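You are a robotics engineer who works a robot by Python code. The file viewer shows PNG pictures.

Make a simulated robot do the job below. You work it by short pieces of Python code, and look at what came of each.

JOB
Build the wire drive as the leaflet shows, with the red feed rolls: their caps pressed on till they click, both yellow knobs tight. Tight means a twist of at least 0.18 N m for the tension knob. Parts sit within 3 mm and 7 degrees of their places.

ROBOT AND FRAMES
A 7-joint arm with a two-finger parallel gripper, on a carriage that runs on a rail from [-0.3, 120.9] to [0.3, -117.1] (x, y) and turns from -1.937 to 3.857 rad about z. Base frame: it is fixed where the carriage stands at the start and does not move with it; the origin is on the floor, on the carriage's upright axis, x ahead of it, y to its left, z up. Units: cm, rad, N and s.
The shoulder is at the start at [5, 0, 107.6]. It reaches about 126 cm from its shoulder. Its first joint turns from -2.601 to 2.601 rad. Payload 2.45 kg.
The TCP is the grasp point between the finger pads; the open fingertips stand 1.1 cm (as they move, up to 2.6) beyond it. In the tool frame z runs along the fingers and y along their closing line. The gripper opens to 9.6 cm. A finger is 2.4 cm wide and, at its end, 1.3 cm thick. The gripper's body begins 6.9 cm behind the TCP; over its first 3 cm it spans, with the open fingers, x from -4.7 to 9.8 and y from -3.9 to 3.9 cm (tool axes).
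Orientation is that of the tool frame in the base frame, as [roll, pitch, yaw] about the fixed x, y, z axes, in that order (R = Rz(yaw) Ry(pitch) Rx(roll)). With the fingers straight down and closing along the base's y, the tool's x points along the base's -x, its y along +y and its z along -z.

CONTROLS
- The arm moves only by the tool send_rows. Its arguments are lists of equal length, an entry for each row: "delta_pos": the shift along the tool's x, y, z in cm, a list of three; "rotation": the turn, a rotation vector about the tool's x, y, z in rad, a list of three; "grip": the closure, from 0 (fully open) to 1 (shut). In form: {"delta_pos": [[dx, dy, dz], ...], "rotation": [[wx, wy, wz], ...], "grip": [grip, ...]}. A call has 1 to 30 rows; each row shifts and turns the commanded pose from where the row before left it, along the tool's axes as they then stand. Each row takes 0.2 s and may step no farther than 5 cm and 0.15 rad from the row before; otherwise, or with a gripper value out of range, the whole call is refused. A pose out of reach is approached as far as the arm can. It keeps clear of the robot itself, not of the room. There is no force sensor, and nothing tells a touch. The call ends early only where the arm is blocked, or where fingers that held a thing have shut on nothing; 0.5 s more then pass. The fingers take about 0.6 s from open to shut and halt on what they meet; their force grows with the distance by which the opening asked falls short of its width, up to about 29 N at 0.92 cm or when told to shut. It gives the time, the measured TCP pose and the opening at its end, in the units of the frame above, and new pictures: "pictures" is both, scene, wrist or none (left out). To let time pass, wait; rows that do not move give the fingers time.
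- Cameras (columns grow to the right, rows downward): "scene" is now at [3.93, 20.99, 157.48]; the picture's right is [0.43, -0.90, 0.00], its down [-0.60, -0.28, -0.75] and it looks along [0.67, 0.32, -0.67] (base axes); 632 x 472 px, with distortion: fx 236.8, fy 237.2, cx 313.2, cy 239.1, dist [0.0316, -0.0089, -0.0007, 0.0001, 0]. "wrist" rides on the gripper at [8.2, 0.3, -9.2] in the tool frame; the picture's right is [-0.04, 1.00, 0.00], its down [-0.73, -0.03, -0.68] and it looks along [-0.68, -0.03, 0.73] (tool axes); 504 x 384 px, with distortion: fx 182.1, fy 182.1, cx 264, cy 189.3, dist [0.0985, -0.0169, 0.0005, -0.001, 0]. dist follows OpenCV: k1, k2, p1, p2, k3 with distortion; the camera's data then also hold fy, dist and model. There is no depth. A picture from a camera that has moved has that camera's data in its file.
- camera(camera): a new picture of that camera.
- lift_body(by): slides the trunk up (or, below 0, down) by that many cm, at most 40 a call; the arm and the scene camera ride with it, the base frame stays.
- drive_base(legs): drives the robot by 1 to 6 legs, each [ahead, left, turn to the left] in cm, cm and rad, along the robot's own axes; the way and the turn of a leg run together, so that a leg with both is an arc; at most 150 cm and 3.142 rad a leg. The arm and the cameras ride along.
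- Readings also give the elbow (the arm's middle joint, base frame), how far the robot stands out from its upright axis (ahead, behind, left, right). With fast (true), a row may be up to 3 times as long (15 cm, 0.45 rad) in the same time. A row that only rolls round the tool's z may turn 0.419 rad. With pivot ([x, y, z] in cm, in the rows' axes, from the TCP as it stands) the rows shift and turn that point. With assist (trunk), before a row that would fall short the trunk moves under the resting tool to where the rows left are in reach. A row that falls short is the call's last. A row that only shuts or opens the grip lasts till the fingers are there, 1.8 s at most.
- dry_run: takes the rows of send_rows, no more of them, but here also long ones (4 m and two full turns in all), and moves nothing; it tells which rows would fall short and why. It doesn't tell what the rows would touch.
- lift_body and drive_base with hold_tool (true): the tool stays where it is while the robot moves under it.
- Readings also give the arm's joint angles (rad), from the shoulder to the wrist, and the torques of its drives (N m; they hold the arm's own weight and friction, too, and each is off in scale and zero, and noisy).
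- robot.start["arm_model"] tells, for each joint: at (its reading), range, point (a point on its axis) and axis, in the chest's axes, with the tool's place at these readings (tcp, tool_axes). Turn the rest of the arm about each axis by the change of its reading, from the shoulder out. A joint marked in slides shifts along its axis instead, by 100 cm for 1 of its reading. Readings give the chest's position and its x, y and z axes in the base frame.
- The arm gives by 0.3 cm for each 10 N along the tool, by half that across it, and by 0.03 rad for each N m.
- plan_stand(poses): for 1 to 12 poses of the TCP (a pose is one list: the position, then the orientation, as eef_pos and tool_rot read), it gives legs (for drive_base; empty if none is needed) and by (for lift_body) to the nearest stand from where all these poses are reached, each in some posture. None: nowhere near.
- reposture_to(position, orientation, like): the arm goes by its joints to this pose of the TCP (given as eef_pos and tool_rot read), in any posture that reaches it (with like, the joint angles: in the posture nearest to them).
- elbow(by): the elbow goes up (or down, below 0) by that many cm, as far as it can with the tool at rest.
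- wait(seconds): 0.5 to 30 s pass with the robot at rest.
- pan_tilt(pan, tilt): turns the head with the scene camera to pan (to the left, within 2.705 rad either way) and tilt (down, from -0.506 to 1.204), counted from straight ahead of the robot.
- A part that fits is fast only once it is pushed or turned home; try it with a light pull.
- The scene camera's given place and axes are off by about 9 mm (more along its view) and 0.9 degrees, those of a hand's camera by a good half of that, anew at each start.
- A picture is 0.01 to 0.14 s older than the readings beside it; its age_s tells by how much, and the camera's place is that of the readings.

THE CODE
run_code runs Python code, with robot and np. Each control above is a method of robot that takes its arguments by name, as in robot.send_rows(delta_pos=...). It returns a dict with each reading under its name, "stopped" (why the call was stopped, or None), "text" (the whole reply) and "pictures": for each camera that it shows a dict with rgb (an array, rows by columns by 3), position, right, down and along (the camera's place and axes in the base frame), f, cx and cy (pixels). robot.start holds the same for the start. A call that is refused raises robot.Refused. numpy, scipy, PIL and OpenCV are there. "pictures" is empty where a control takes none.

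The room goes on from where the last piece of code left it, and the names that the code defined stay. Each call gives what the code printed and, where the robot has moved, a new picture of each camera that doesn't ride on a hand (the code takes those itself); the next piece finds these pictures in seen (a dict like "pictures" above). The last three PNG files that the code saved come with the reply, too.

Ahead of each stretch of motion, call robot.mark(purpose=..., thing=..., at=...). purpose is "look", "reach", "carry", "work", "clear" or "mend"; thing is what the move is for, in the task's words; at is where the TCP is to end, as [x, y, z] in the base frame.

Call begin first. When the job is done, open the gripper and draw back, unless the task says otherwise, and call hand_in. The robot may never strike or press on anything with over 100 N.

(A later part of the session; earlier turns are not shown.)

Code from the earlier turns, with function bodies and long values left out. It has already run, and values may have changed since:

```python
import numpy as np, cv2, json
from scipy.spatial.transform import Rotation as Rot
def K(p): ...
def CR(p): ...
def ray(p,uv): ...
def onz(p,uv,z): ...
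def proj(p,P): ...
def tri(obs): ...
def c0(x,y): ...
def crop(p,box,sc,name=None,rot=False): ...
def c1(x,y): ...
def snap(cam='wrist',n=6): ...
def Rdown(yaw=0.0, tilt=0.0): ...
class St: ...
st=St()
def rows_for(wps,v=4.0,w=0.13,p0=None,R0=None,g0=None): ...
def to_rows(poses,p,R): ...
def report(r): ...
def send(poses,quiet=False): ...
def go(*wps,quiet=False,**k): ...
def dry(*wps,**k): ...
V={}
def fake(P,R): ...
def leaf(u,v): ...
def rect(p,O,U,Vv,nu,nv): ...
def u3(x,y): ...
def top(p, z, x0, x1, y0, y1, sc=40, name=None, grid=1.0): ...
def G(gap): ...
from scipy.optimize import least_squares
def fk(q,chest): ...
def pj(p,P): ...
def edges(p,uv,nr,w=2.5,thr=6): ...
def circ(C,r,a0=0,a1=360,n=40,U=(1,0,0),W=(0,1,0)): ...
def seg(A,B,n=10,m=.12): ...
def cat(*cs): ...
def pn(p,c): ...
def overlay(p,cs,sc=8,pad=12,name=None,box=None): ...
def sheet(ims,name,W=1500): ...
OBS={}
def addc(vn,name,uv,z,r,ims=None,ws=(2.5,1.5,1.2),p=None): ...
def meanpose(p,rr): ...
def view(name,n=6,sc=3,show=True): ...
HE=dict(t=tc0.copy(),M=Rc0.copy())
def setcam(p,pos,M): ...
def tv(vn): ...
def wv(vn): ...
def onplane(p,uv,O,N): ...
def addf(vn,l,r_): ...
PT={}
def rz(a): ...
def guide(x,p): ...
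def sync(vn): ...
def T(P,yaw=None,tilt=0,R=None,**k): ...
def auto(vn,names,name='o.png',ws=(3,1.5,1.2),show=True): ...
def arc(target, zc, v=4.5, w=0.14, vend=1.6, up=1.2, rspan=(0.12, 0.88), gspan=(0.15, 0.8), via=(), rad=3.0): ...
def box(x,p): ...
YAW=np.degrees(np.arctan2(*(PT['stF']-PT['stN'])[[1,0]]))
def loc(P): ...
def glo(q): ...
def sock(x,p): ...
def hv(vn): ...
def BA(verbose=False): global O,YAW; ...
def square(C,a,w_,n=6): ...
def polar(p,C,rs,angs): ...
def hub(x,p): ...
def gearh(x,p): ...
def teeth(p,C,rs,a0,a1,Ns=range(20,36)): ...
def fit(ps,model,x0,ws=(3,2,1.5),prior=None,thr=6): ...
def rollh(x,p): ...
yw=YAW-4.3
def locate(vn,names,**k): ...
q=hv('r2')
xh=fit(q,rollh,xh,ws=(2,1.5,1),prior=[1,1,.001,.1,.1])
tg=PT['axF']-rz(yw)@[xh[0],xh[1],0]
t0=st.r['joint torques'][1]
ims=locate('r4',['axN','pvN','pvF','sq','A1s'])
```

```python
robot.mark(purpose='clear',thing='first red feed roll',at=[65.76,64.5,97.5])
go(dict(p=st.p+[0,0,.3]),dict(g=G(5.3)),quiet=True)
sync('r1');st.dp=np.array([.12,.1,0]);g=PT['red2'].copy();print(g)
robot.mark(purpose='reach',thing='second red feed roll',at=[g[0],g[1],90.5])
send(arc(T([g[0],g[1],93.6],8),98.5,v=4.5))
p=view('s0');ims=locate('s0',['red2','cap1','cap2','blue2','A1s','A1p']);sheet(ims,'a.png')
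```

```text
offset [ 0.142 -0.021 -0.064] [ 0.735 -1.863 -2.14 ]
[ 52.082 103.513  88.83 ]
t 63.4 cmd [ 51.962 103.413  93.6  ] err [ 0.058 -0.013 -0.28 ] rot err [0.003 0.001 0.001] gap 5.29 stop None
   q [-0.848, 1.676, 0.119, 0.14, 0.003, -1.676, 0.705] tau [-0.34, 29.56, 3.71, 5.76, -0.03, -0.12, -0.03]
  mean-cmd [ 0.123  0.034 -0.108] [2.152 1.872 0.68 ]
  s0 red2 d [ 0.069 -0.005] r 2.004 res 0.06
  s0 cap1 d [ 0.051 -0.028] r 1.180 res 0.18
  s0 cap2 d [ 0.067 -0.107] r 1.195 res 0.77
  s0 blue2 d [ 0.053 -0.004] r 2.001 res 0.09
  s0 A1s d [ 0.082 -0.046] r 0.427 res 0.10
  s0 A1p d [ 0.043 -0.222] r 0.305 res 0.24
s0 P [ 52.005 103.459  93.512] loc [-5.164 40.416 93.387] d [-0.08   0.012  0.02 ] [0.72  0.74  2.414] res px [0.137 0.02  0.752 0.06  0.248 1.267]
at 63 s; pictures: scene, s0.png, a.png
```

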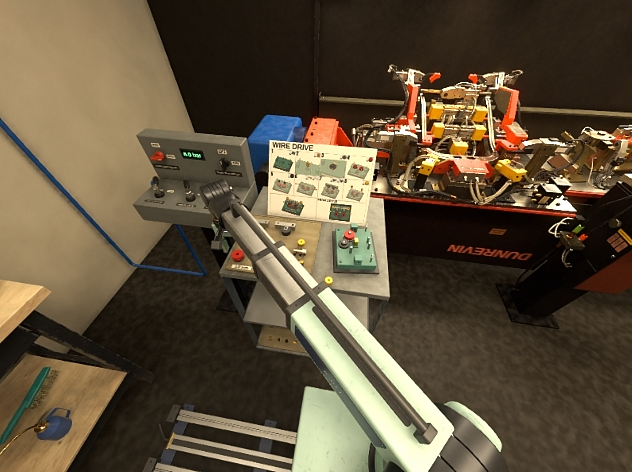

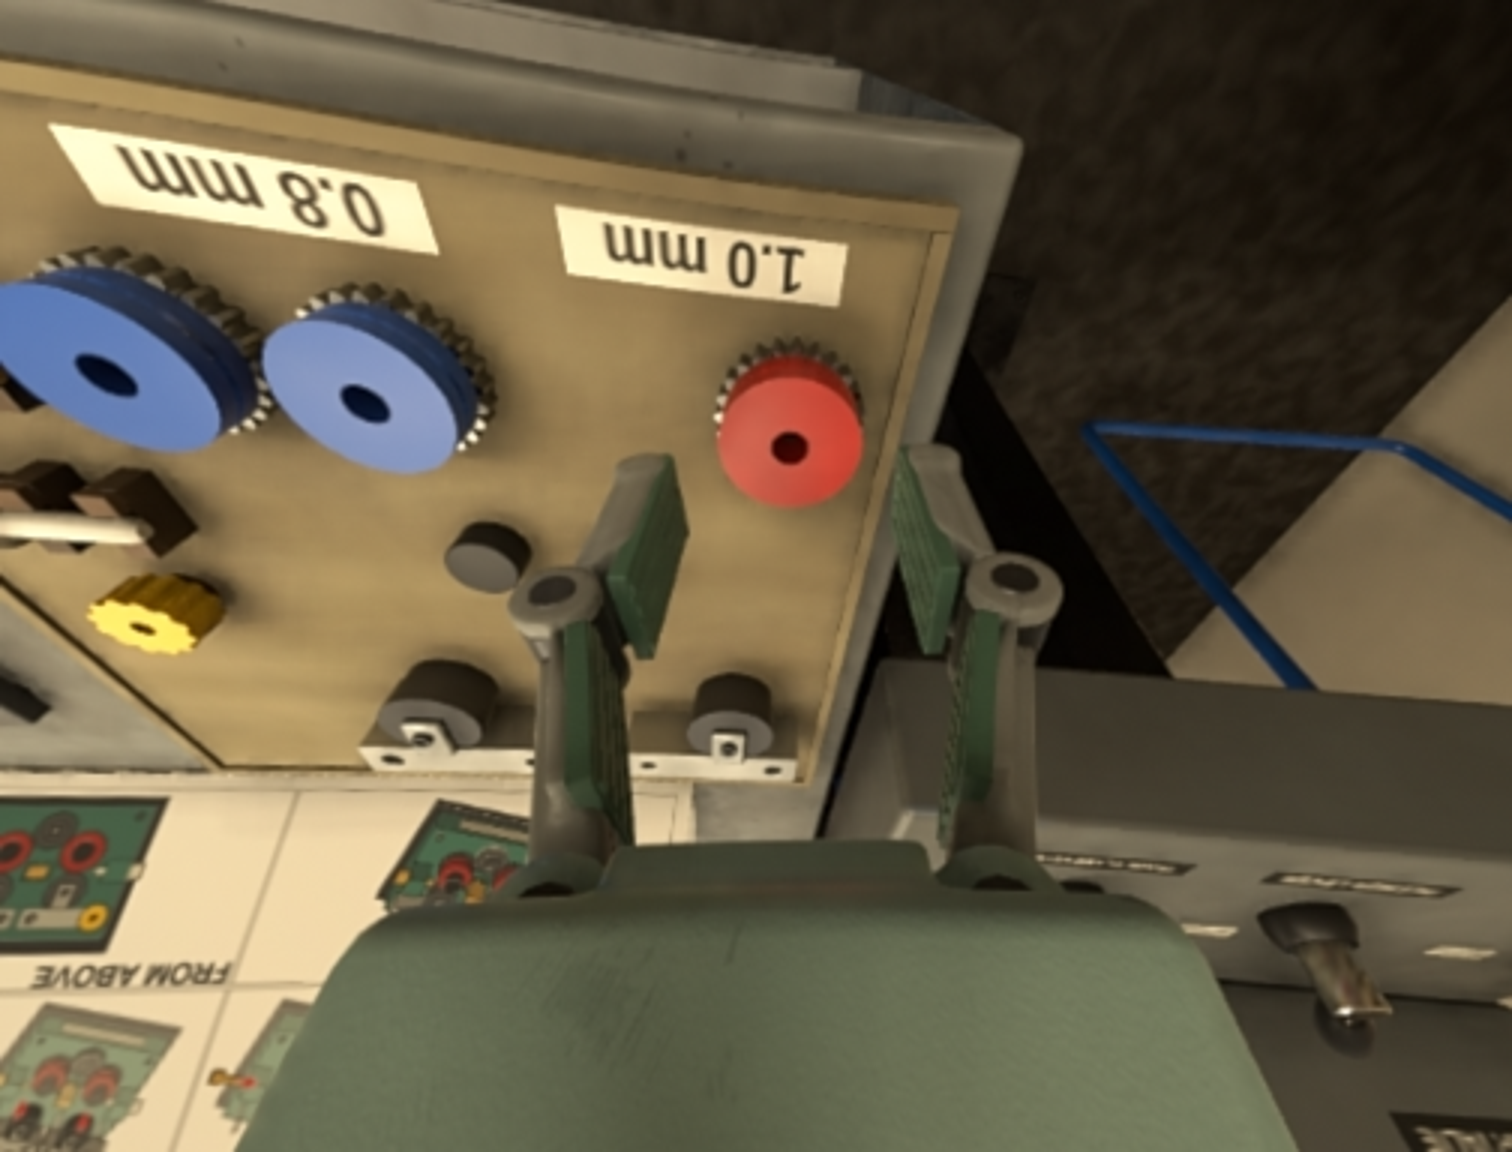

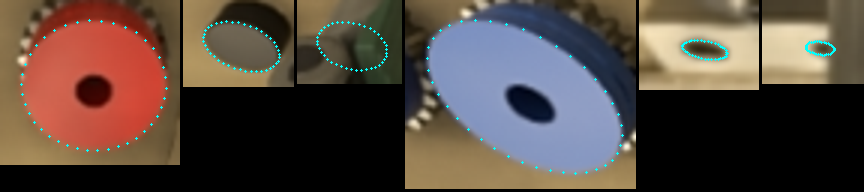

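```python
del OBS['s0','cap2'],OBS['s0','A1p']
ims=locate('s0',['red2','cap1','blue2','A1s','A2p','A2s','knob2']);sync('s0')
robot.mark(purpose='reach',thing='second red feed roll',at=[g[0],g[1],90.5])
go(T([g[0],g[1],90.5],8,v=1.2))
go(dict(g=1.0))
p=view('s1',show=False);ims=locate('s1',['cap1','blue2','A1s','A2s'])
q=hv('s1');zh=PT['red2'][2]-V['s1']['P'][2];xh=fit(q,rollh,[0,0,zh,.5,2],ws=(2,1.5,1),prior=[1,1,.001,.1,.1]);print(xh,fit.res)
th=teeth(q,xh[:3]-[0,0,1.4],[2.15,2.2],135,225,[24]);print(th)
sheet(ims+[overlay(q,[rollh(xh,q),circ(xh[:3]-[0,0,1.4],2.2,135+th[1],225+th[1],7)],6,30)],'a.png')
assert 3.8<st.r['finger_gap']<4.1
yw=YAW+((-4.7-th[1]+7.5)%15-7.5);print(yw)
tg=PT['axN']-rz(yw)@[xh[0],xh[1],0];sync('r3')
robot.mark(purpose='carry',thing='second red feed roll',at=[tg[0],tg[1],93.6])
send(arc(T([tg[0],tg[1],97.3],yw),99,v=3,vend=1.0,rad=2.5))
p=view('s2')
```

```text
s0 red2 d [-0.004  0.011] r 2.006 res 0.06
  s0 cap1 d [-0.002 -0.001] r 1.179 res 0.19
  s0 blue2 d [0.002 0.003] r 2.001 res 0.09
  s0 A1s d [0.027 0.018] r 0.427 res 0.10
  s0 A2p d [-0.007  0.036] r 0.326 res 0.05
  s0 A2s d [0.019 0.027] r 0.409 res 0.18
  s0 knob2 d [0.054 0.004] r 0.301 res 0.10
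s0 P [ 52.02  103.455  93.501] loc [-5.149 40.41  93.376] d [-0.065  0.008  0.009] [0.454 0.8   0.777] res px [0.08  0.178 0.066 0.057 0.079 0.073 0.187]
offset [ 0.058  0.043 -0.099] [2.605 2.673 1.457]
t 64.6 cmd [ 52.024 103.47   90.599] err [ 0.066  0.11  -0.089] rot err [-0.001 -0.001 -0.002] gap 5.29 stop None
   q [-0.852, 1.634, 0.117, 0.138, -0.007, -1.634, 0.714] tau [-0.22, 29.53, 2.6, 4.55, 0.0, -0.33, 0.02]
t 65.4 cmd [ 52.024 103.47   90.599] err [ 0.076  0.11  -0.089] rot err [-0.    -0.002  0.   ] gap 3.99 stop None
   q [-0.852, 1.634, 0.117, 0.138, -0.005, -1.634, 0.712] tau [-0.38, 27.91, 2.36, 4.05, -0.24, -0.35, 0.09]
  mean-cmd [ 0.067  0.061 -0.06 ] [-0.942 -0.558  0.391]
  s1 cap1 d [-0.085  0.051] r 1.180 res 0.16
  s1 blue2 d [-0.067  0.049] r 1.996 res 0.08
  s1 A1s d [-0.058  0.032] r 0.426 res 0.09
  s1 A2s d [-0.064  0.022] r 0.423 res 0.09
s1 P [ 52.143 103.502  90.563] loc [-5.021 40.441 90.438] d [ 0.052 -0.028  0.024] [0.014 0.933 0.119] res px [0.102 0.03  0.041 0.028]
[-0.073 -0.011 -1.734  0.51   1.998] 0.07875402822484143
(24, np.float64(-5.99), np.float64(1.0))
8.646763071907047
offset [ 0.012 -0.001 -0.053] [2.619 0.573 0.228]
t 69.6 cmd [58.77  63.597 97.353] err [0.1   0.213 0.007] rot err [-0.001 -0.002  0.002] gap 3.99 stop None
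   q [-0.255, 1.773, 0.044, 0.063, -0.005, -1.77, 0.099] tau [-0.93, 23.6, 6.66, 10.59, -0.22, -0.12, 0.07]
  mean-cmd [0.032 0.213 0.049] [-1.932 -1.776  2.897]
at 70 s; pictures: scene, a.png, s2.png
```

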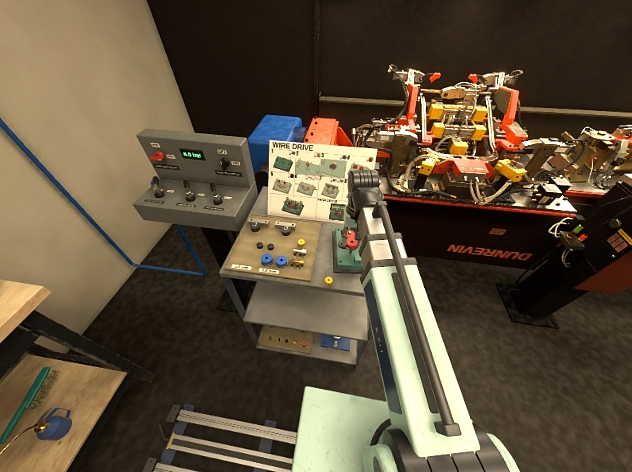

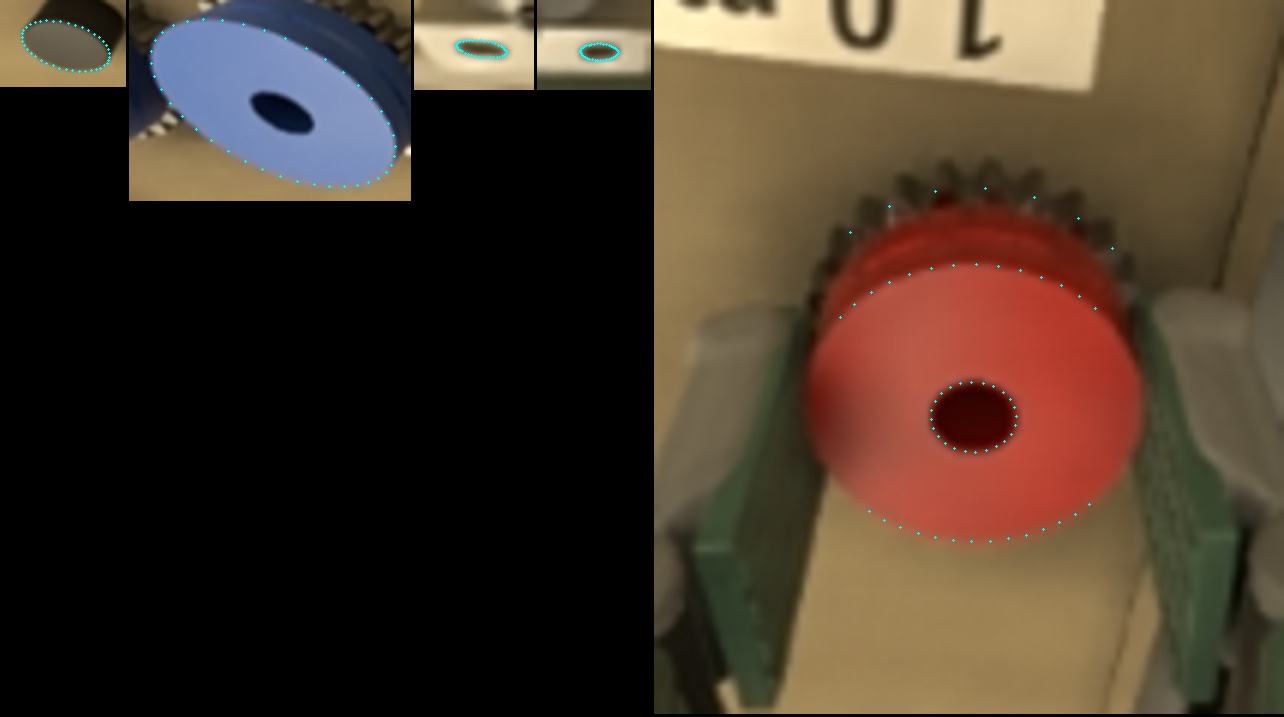

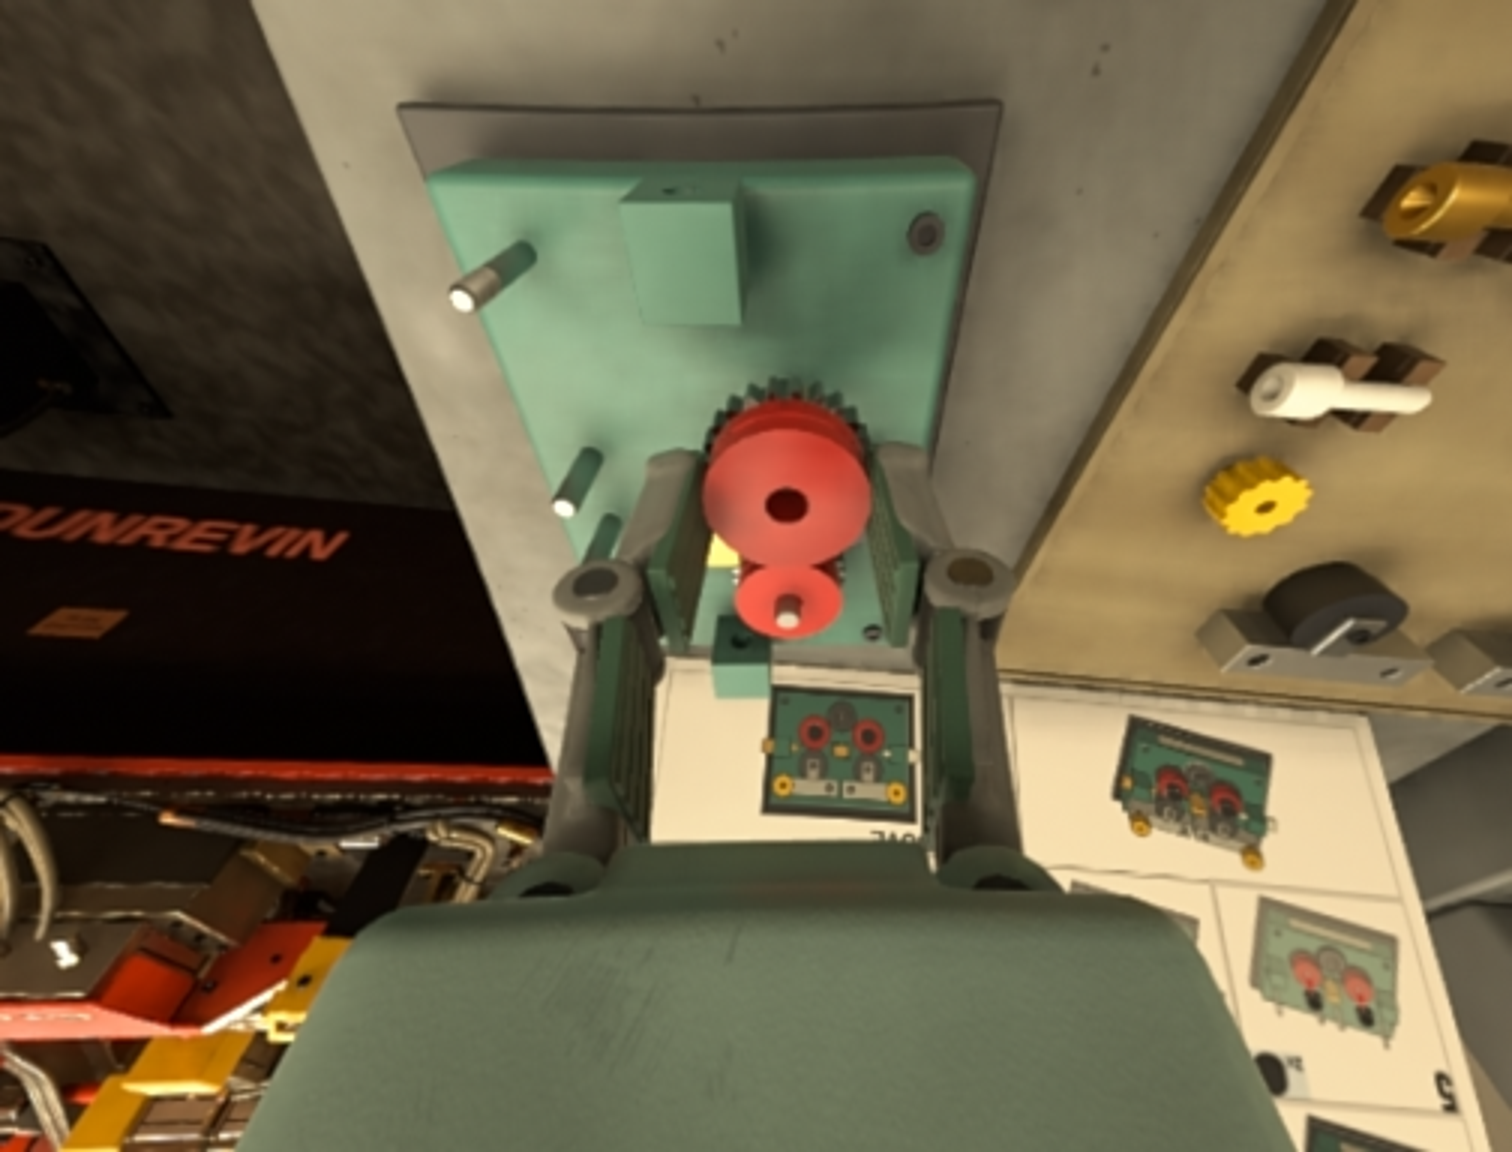

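```python
ims=locate('s2',['axF','pvN','stN','scrF','knob2','A1s'])
q=hv('s2');xh=fit(q,rollh,xh,ws=(2,1.5,1),prior=[1,1,.001,.1,.1]);print(xh)
for v in('s1','s2'): print(v,'gap angle',teeth(hv(v),xh[:3]-[0,0,2.2],[2.1,2.15,2.2],145,215,[24]))
print('r1',teeth(hv('r1'),np.array([.112,-.013,-1.726-2.2]),[2.1,2.15,2.2],145,215,[24]))
ph=(teeth(hv('s1'),xh[:3]-[0,0,2.2],[2.1,2.15,2.2],145,215,[24])[1]+15)%15-7.5
yw=YAW+((-4.7-ph+7.5)%15-7.5);print(ph,yw)
sync('s2');tg=PT['axN']-rz(yw)@[xh[0]+.02,xh[1],0];tg[2]=0;print(tg)
assert np.linalg.norm(tg[:2]-V['s2']['P'][:2])<.35
robot.mark(purpose='carry',thing='second red feed roll',at=[tg[0],tg[1],93.6])
go(T(tg+[0,0,96.95],yw,n=2),T(tg+[0,0,96.1],yw,n=3))
p=view('s3',show=False);ims+=locate('s3',['axF','pvN','stN','scrF','knob2','A1s'])
sheet(ims+[overlay(hv('s3'),[rollh(xh,q)],6,30)],'a.png')
```

```text
s2 axF d [0.11  0.034] r 0.409 res 0.06
  s2 pvN d [0.094 0.003] r 0.306 res 0.05
  s2 stN d [ 0.079 -0.003] r 0.209 res 0.10
  s2 scrF d [0.115 0.008] r 0.500 res 0.24
  s2 knob2 d [0.098 0.066] r 0.298 res 0.05
  s2 A1s d [0.116 0.062] r 0.416 res 0.20
s2 P [58.736 63.786 97.355] loc [-3.568  0.208 97.23 ] d [-0.066 -0.024 -0.047] [ 0.243 -0.53   0.643] res px [0.103 0.032 0.027 0.156 0.025 0.014]
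[-0.07  -0.011 -1.734  0.511  1.996]
s1 gap angle (24, np.float64(-0.58), np.float64(3.0))
s2 gap angle (24, np.float64(-0.93), np.float64(3.7))
r1 (24, np.float64(1.36), np.float64(1.5))
6.92 10.736763071907047
offset [-0.034  0.189  0.002] [-1.689 -2.307  3.539]
[58.759 63.594  0.   ]
t 71.0 cmd [58.793 63.405 96.098] err [ 0.057  0.085 -0.028] rot err [ 0.004 -0.004 -0.003] gap 3.99 stop None
   q [-0.248, 1.751, 0.044, 0.061, 0.005, -1.749, 0.066] tau [-0.55, 23.63, 6.46, 10.61, -0.23, -0.09, 0.1]
  mean-cmd [0.088 0.148 0.002] [ 3.601 -3.079 -2.857]
  s3 axF d [0.069 0.001] r 0.405 res 0.06
  s3 pvN d [ 0.066 -0.002] r 0.306 res 0.09
  s3 stN d [0.075 0.005] r 0.210 res 0.11
  s3 scrF d [ 0.096 -0.02 ] r 0.501 res 0.21
  s3 knob2 d [ 0.109 -0.02 ] r 0.305 res 0.06
  s3 A1s d [ 0.094 -0.065] r 0.406 res 0.18
s3 P [58.796 63.546 96.102] loc [-3.539 -0.038 95.976] d [-0.085 -0.007  0.001] [ 0.748 -0.502  1.865] res px [0.124 0.069 0.046 0.083 0.032 0.046]
at 71 s; pictures: scene, a.png
```

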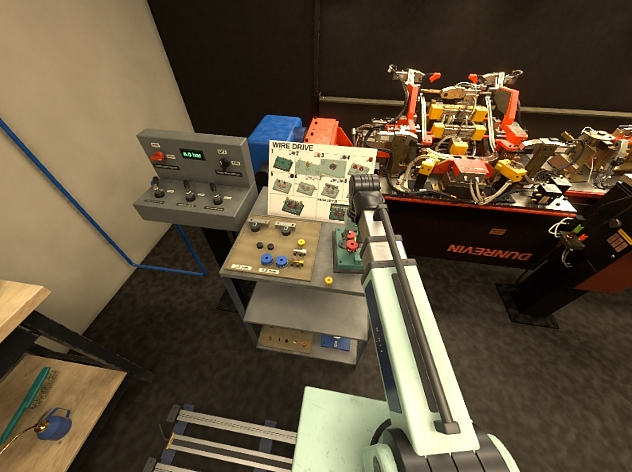

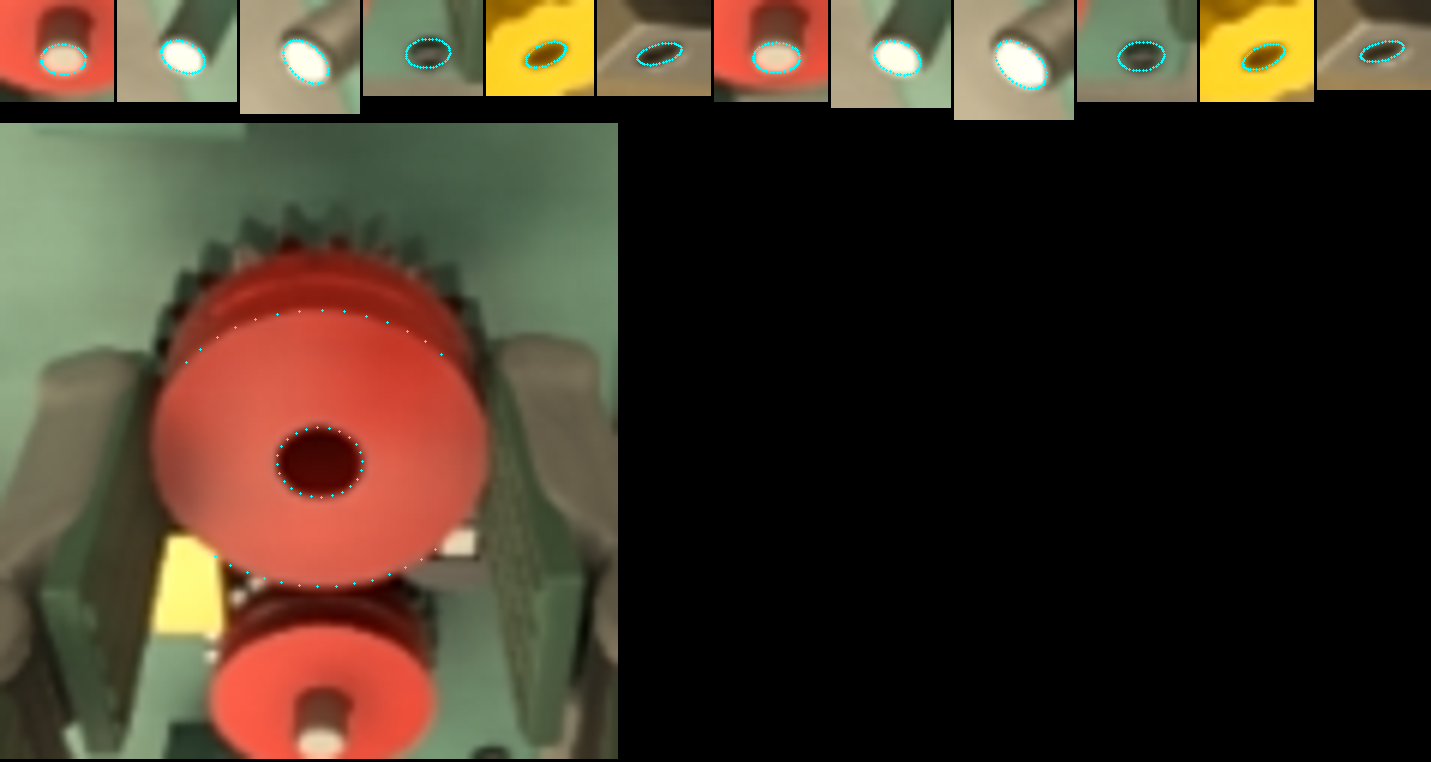

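```python
sync('s3');t0=st.r['joint torques'][1]
robot.mark(purpose='work',thing='second red feed roll',at=[tg[0],tg[1],93.6])
go(dict(p=st.p+[-.03,.03,-2.1],n=4))
if t0-st.r['joint torques'][1]<4:
    go(dict(p=st.p+[0,0,-.75],n=2))
p=view('s4',show=False);ims=locate('s4',['axF','pvN','stN','scrF','knob2','A1s'])
sheet(ims+[overlay(hv('s4'),[rollh(xh,q)],8,30)],'a.png')
# cap height, from pictures already taken
def capm(x,p):
    a=np.degrees(np.arctan2(*(p['position']-x[:3])[[1,0]]))
    return cat(circ(x[:3],x[3]),circ([x[0],x[1],x[4]],x[5],a-75,a+75,20))
ims=[]
for n,vs in(('cap1',('p1','g1','q0','q1','r0')),('cap2',('p1','g1','q0','q1'))):
    ps=[wv(v) for v in vs];x=fit(ps,capm,[*PT[n],1.18,86.62,1.2],ws=(2,1.5,1));print(n,x,fit.res);ims+=[overlay(p,[capm(x,p)],5,6) for p in ps]
sheet(ims,'b.png')
```

```text
offset [0.003 0.142 0.004] [ 4.352 -3.576 -0.992]
t 72.3 cmd [58.763 63.435 93.998] err [-0.003  0.185  0.042] rot err [ 0.004 -0.004 -0.003] gap 3.99 stop None
   q [-0.248, 1.714, 0.042, 0.059, 0.005, -1.71, 0.066] tau [0.7, 23.05, 6.89, 11.19, -0.58, 0.19, 0.03]
t 72.9 cmd [58.763 63.435 93.248] err [0.097 0.295 0.442] rot err [ 0.001 -0.005 -0.003] gap 3.99 stop None
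   q [-0.25, 1.707, 0.042, 0.059, 0.002, -1.705, 0.066] tau [0.3, 15.83, 4.86, 8.28, -0.26, 0.48, 0.07]
  mean-cmd [0.117 0.21  0.393] [ 0.098 -2.951 -1.86 ]
  s4 axF d [0.147 0.075] r 0.412 res 0.15
  s4 pvN d [0.118 0.042] r 0.299 res 0.06
  s4 stN d [0.089 0.034] r 0.213 res 0.11
  s4 scrF d [0.149 0.078] r 0.505 res 0.24
  s4 knob2 d [0.106 0.096] r 0.306 res 0.05
  s4 A1s d [0.108 0.107] r 0.416 res 0.19
s4 P [58.812 63.58  93.601] loc [-3.52  -0.007 93.476] d [-0.069 -0.065 -0.04 ] [0.951 1.089 0.285] res px [0.053 0.079 0.036 0.047 0.072 0.074]
cap1 [58.626 93.351 87.877  1.17  86.634  1.194] 0.13285386193018894
cap2 [58.604 97.531 87.882  1.173 86.632  1.187] 0.12561256224786976
at 73 s; pictures: scene, a.png, b.png
```

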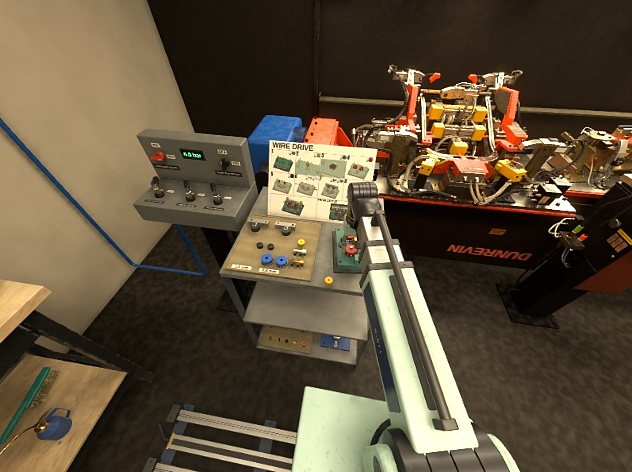

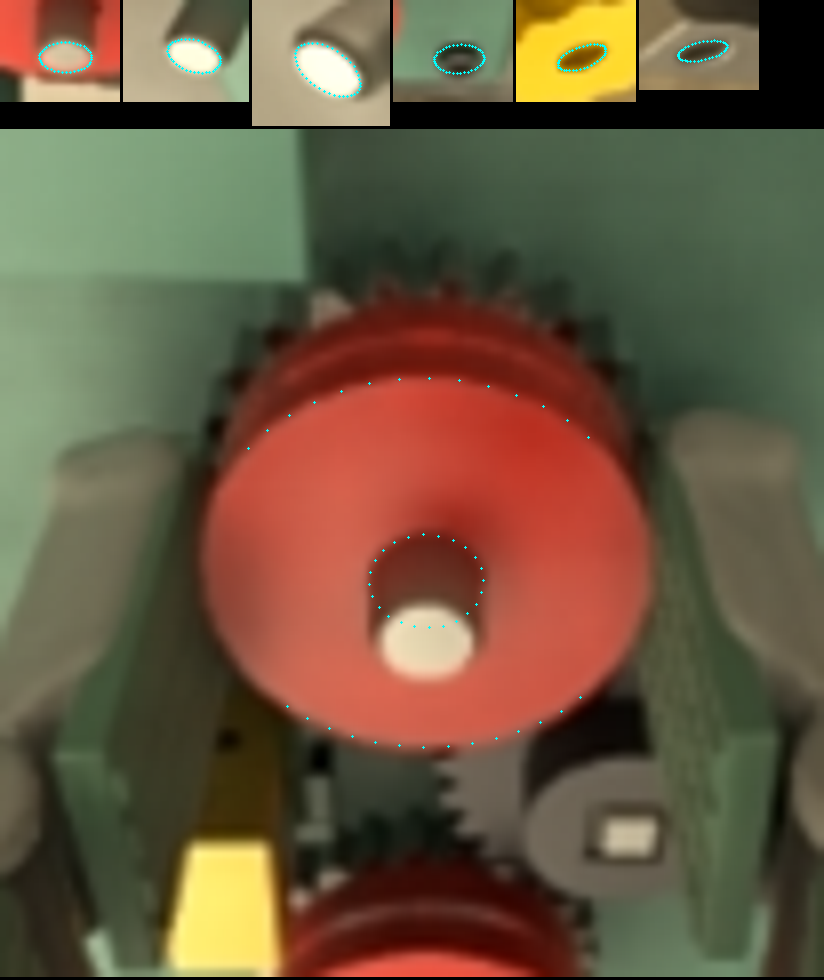

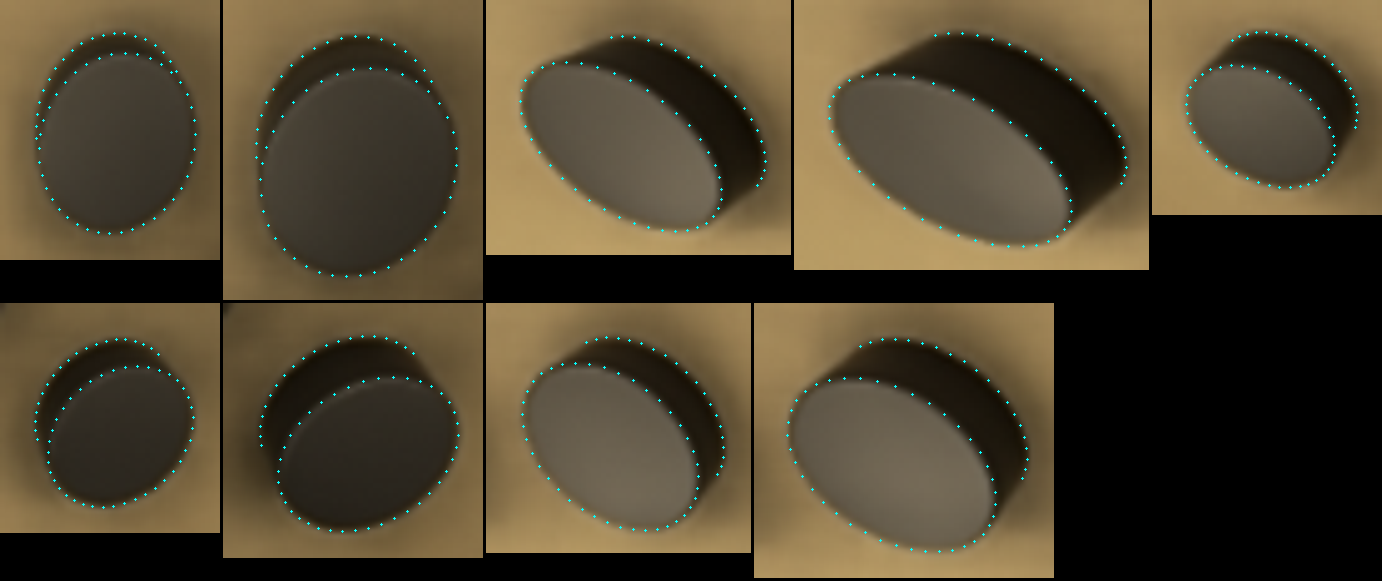

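```python
BA()
robot.mark(purpose='clear',thing='second red feed roll',at=[58.8,63.6,97.5])
go(dict(p=st.p+[0,0,.35]),dict(g=G(5.2)),quiet=True)
sync('r0');st.dp=np.array([.1,.1,-.1]);g=PT['cap1'].copy();print(g)
robot.mark(purpose='reach',thing='first cap',at=[g[0],g[1],89.8])
send(arc(T([g[0],g[1],92.6],48,g=G(3.6)),98.5,v=4.5,gspan=(.25,.7)))
p=view('c0');ims=locate('c0',['cap1','cap2','A1s','knob2']);sheet(ims,'a.png')
```

```text
HE [ 7.783  0.475 -8.931] +- [0.043 0.015 0.115] rot mrad [2.915 7.562 1.307] +- [0.876 1.953 1.042] finger [ 1.297  1.227  1.174  1.085  1.151 -3.129]
plate [62.294 64.047  0.162] 7.347174319456481
offset [ 0.084  0.179 -0.157] [-4.135 -0.415  1.71 ]
[58.624 93.34  87.877]
t 76.6 cmd [58.524 93.24  92.7  ] err [ 0.016  0.11  -0.02 ] rot err [ 0.003 -0.001 -0.   ] gap 3.47 stop None
   q [-0.679, 1.667, 0.108, 0.124, 0.007, -1.662, -0.155] tau [-0.45, 28.07, 2.89, 5.23, -0.11, -0.09, 0.11]
  mean-cmd [ 0.045  0.091 -0.011] [ 3.369  0.123 -1.632]
  c0 cap1 d [-0.096 -0.005] r 1.180 res 0.10
  c0 cap2 d [-0.142 -0.135] r 1.201 res 0.45
  c0 A1s d [-0.092  0.027] r 0.432 res 0.05
  c0 knob2 d [-0.08   0.038] r 0.320 res 0.09
c0 P [58.64  93.287 92.792] loc [ 0.116 29.468 92.63 ] d [ 0.071 -0.043  0.103] [ 5.031  3.513 -0.09 ] res px [0.204 0.632 0.068 0.014]
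at 77 s; pictures: scene, c0.png, a.png
```

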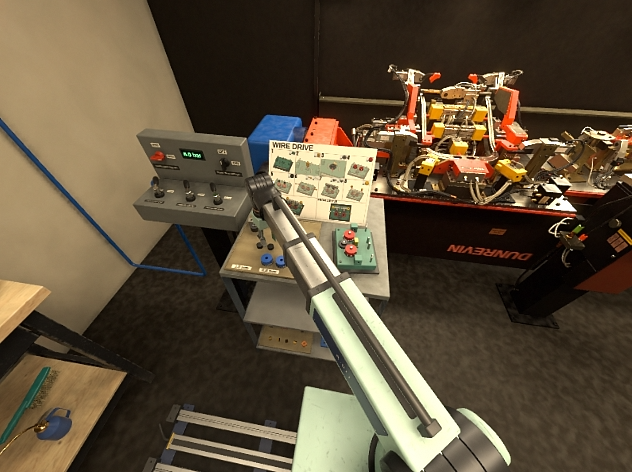

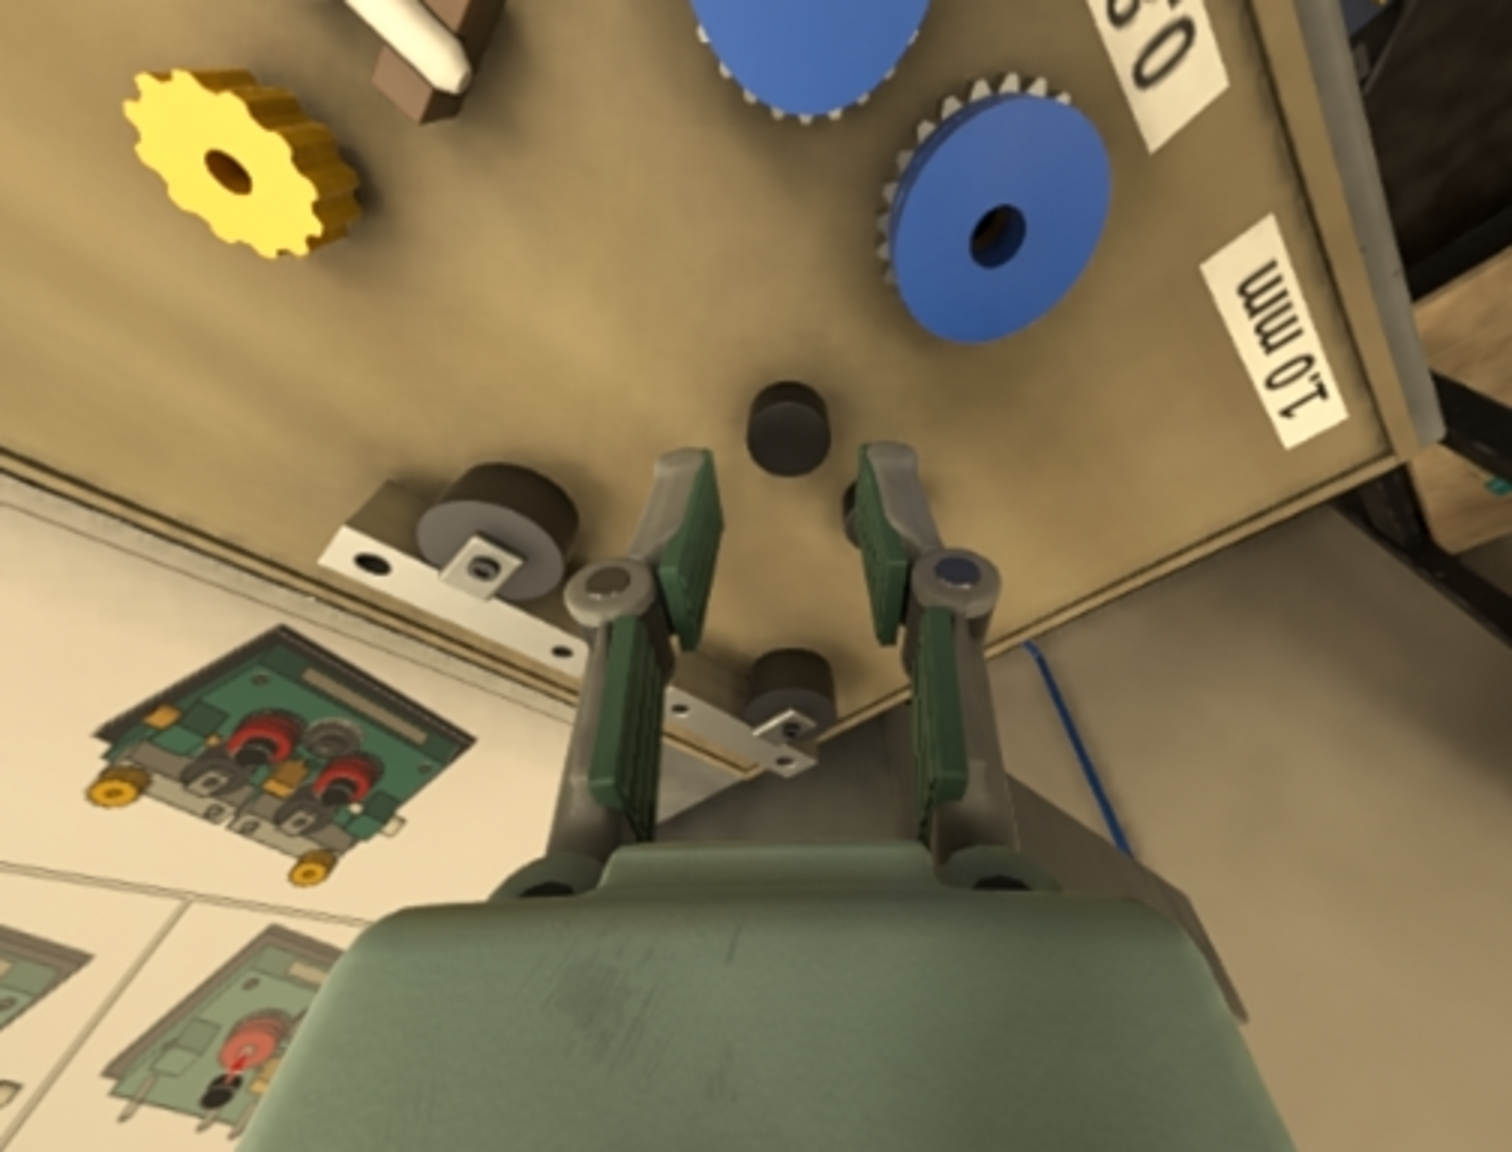

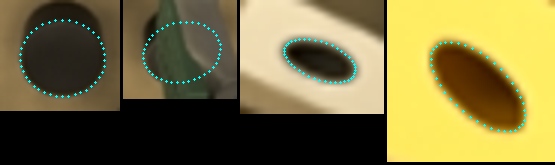

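```python
del OBS['c0','cap2']
ims=locate('c0',['cap1','blue2','A1s','A1p','A2p','A2s','knob2']);sync('c0')
robot.mark(purpose='reach',thing='first cap',at=[g[0],g[1],89.8])
go(T([g[0],g[1],89.8],48,v=1.0))
go(dict(g=1.0))
p=view('c1',show=False);ims=locate('c1',['blue2','A1s','A2p','knob2'])
def caph(x,p): return cat(circ(x[:3],x[3],125,235,14),circ(x[:3],x[3],-50,50,14),circ([x[0],x[1],x[2]-x[4]],1.19,130,230,14))
q=hv('c1');zh=PT['cap1'][2]-V['c1']['P'][2];xh=fit(q,caph,[0,0,zh,1.17,1.25],ws=(2,1.5,1),prior=[1,1,.001,.1,.1],thr=3);print(xh,fit.res)
sheet(ims+[overlay(q,[caph(xh,q)],8,30)],'a.png')
assert 2.2<st.r['finger_gap']<2.5
yw=YAW;tg=PT['axF']-rz(yw)@[xh[0],xh[1],0];sync('r3');st.dp=np.array([0,.12,-.05])
robot.mark(purpose='carry',thing='first cap',at=[tg[0],tg[1],96.5])
send(arc(T([tg[0],tg[1],96.6],yw),98.5,v=3,vend=1.0,rad=2.5))
p=view('c2')
```

```text
c0 cap1 d [-0.001  0.019] r 1.187 res 0.08
  c0 blue2 d [-0.024  0.023] r 2.018 res 0.07
  c0 A1s d [0.009 0.   ] r 0.432 res 0.05
  c0 A1p d [ 0.037 -0.   ] r 0.325 res 0.10
  c0 A2p d [0.077 0.038] r 0.318 res 0.09
  c0 A2s d [0.141 0.13 ] r 0.407 res 0.17
  c0 knob2 d [-0.001  0.   ] r 0.320 res 0.09
c0 P [58.645 93.312 92.728] loc [ 0.123 29.492 92.566] d [ 0.075 -0.018  0.039] [-0.148  1.424 -0.394] res px [0.16  0.119 0.062 0.136 0.126 0.138 0.18 ]
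offset [0.12  0.072 0.028] [ 3.219  1.546 -2.028]
t 77.7 cmd [58.504 93.268 89.772] err [ 0.056  0.232 -0.082] rot err [0.004 0.001 0.003] gap 3.47 stop None
   q [-0.682, 1.625, 0.108, 0.124, 0.0, -1.623, -0.162] tau [-0.34, 28.48, 1.79, 3.55, -0.11, -0.12, -0.01]
t 78.5 cmd [58.504 93.268 89.772] err [ 0.056  0.222 -0.092] rot err [0.004 0.001 0.003] gap 2.39 stop None
   q [-0.682, 1.625, 0.108, 0.124, 0.0, -1.623, -0.162] tau [-0.24, 29.34, 2.04, 3.94, -0.19, -0.23, 0.08]
  mean-cmd [ 0.128  0.173 -0.062] [2.83  1.117 2.612]
  c1 blue2 d [-0.018  0.13 ] r 2.006 res 0.09
  c1 A1s d [0.036 0.121] r 0.438 res 0.08
  c1 A2p d [-0.194  0.163] r 0.340 res 0.42
  c1 knob2 d [0.003 0.117] r 0.324 res 0.09
c1 P [58.656 93.292 89.741] loc [ 0.132 29.47  89.579] d [ 0.024 -0.149  0.032] [6.016 1.916 0.883] res px [0.026 0.287 1.159 0.035]
[ 0.027 -0.014 -1.864  1.175  1.235] 0.054328938226010884
offset [ 0.02   0.005 -0.048] [ 2.445 -0.081 -0.015]
t 82.1 cmd [65.846 64.401 96.65 ] err [ 0.104  0.159 -0.06 ] rot err [0.004 0.    0.001] gap 2.39 stop None
   q [-0.237, 1.738, 0.082, 0.096, 0.002, -1.738, 0.105] tau [-0.36, 25.29, 5.47, 8.39, -0.16, -0.14, 0.06]
  mean-cmd [ 0.246  0.222 -0.031] [3.546 1.108 2.547]
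at 82 s; pictures: scene, a.png, c2.png
```

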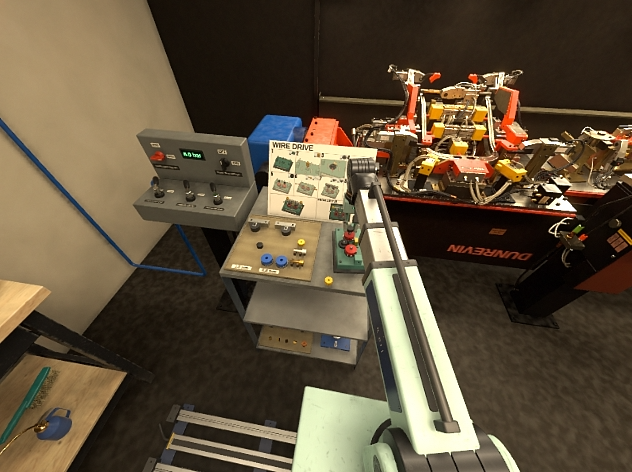

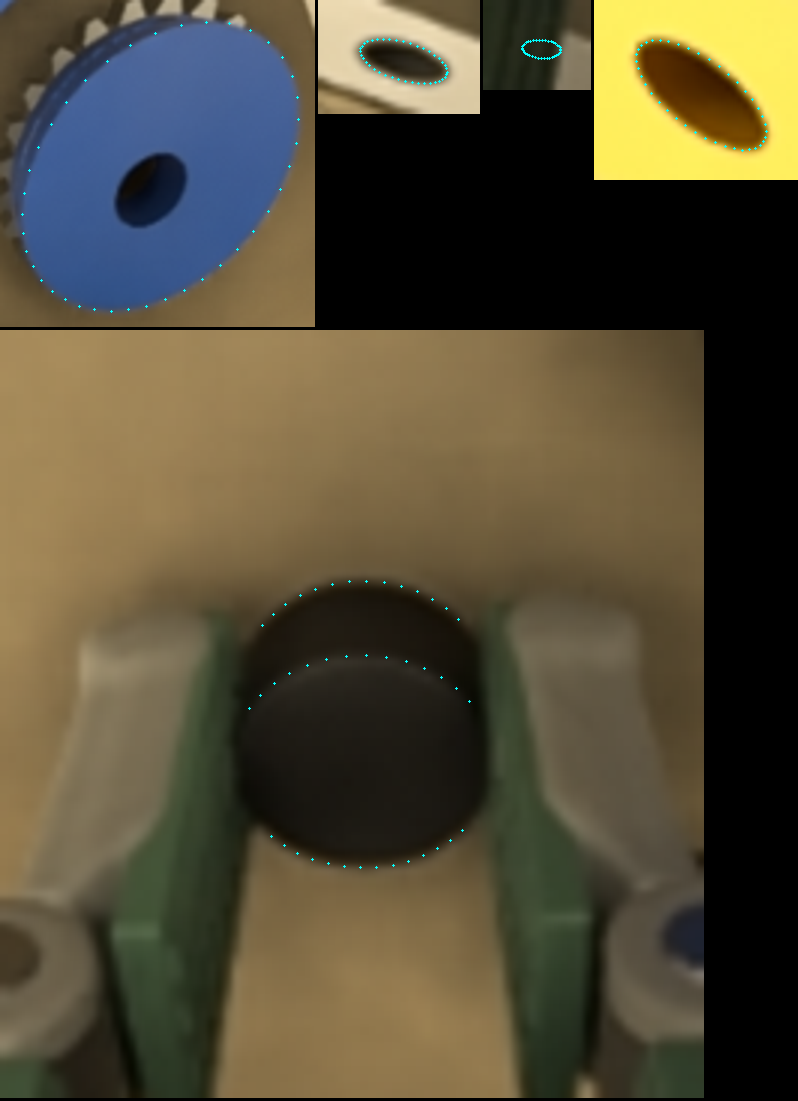

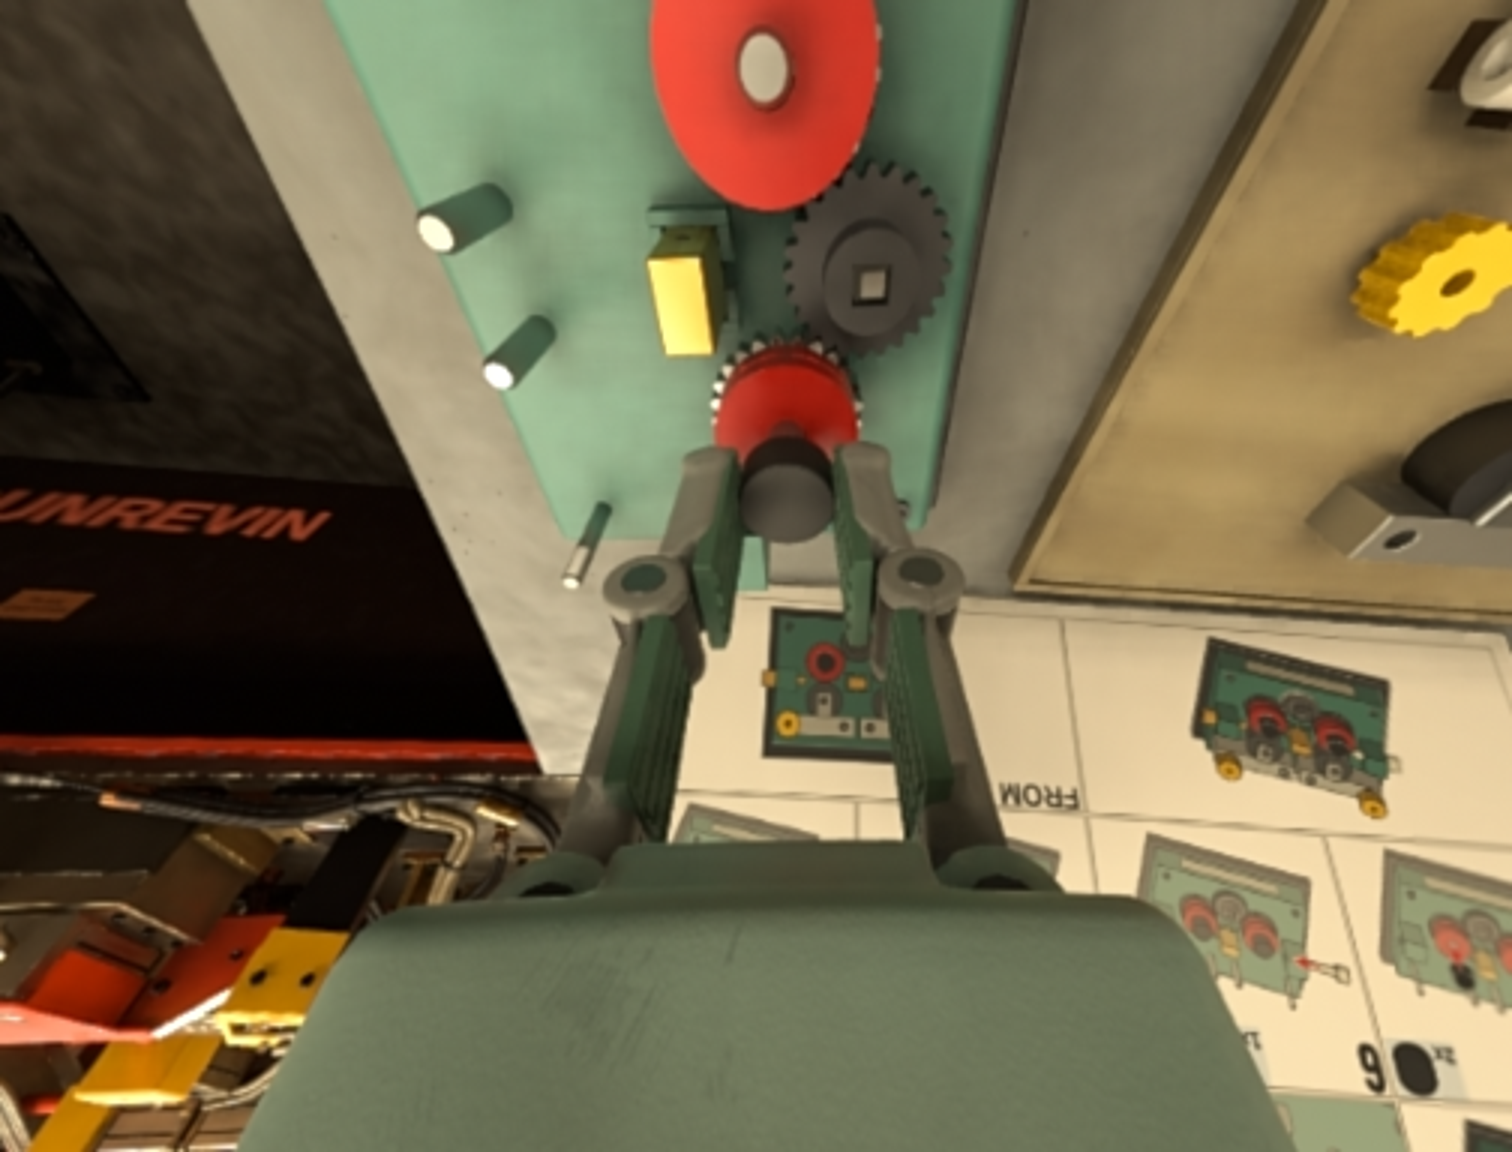

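```python
del OBS['c1','A2p']
ims=locate('c2',['axN','pvN','pvF','stF','sq','knob2','A1s'],ws=(2.5,1.2,1))
q=hv('c2');print(fit(q,caph,xh,ws=(2,1.5,1),prior=[1,1,.001,.1,.1],thr=3))
sync('c2');tg=PT['axF']-rz(yw)@[xh[0]+.02,xh[1],0];tg[2]=0;print(tg,PT['axF'])
assert np.linalg.norm(tg[:2]-V['c2']['P'][:2])<.35
robot.mark(purpose='work',thing='first cap',at=[tg[0],tg[1],95.05])
go(T(tg+[0,0,96.2],yw,n=2),T(tg+[0,0,95.35],yw,n=3))
p=view('c3',show=False);ims+=locate('c3',['axN','pvN','pvF','stF','sq','A1s'],ws=(2.5,1.2,1))
sheet(ims+[overlay(hv('c3'),[caph(xh,q)],8,30)],'a.png')
```

```text
c2 axN d [0.037 0.02 ] r 0.389 res 0.04
  c2 pvN d [0.021 0.056] r 0.292 res 0.09
  c2 pvF d [0.018 0.052] r 0.302 res 0.07
  c2 stF d [-0.039  0.04 ] r 0.211 res 0.07
  c2 sq d [0.024 0.005] r 0.303 res 0.41
  c2 knob2 d [ 0.033 -0.017] r 0.318 res 0.05
  c2 A1s d [ 0.015 -0.03 ] r 0.419 res 0.10
c2 P [66.051 64.611 96.681] loc [ 3.799  0.079 96.518] d [-0.041 -0.012  0.062] [-1.226 -0.167  0.019] res px [0.051 0.045 0.171 0.145 0.06  0.028 0.018]
[ 0.053 -0.021 -1.864  1.169  1.291]
offset [0.205 0.21  0.031] [2.32  0.942 2.565]
[65.827 64.519  0.   ] [65.875 64.511 92.809]
t 83.6 cmd [65.622 64.309 95.319] err [ 0.168  0.191 -0.109] rot err [0.004 0.001 0.004] gap 2.39 stop None
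   q [-0.236, 1.719, 0.079, 0.093, 0.002, -1.717, 0.105] tau [-0.62, 25.06, 4.34, 6.69, -0.3, -0.48, 0.05]
  mean-cmd [ 0.187  0.194 -0.042] [3.601 1.386 4.202]
  c3 axN d [0.    0.012] r 0.389 res 0.05
  c3 pvN d [-0.009  0.022] r 0.290 res 0.11
  c3 pvF d [-0.016  0.015] r 0.298 res 0.10
  c3 stF d [-0.058  0.01 ] r 0.212 res 0.09
  c3 sq d [0.009 0.003] r 0.301 res 0.44
  c3 A1s d [ 0.016 -0.026] r 0.423 res 0.09
c3 P [65.8   64.504 95.303] loc [ 3.536  0.005 95.141] d [-0.009  0.001  0.025] [-0.673 -1.078  1.263] res px [0.099 0.076 0.05  0.149 0.149 0.027]
at 84 s; pictures: scene, a.png
```

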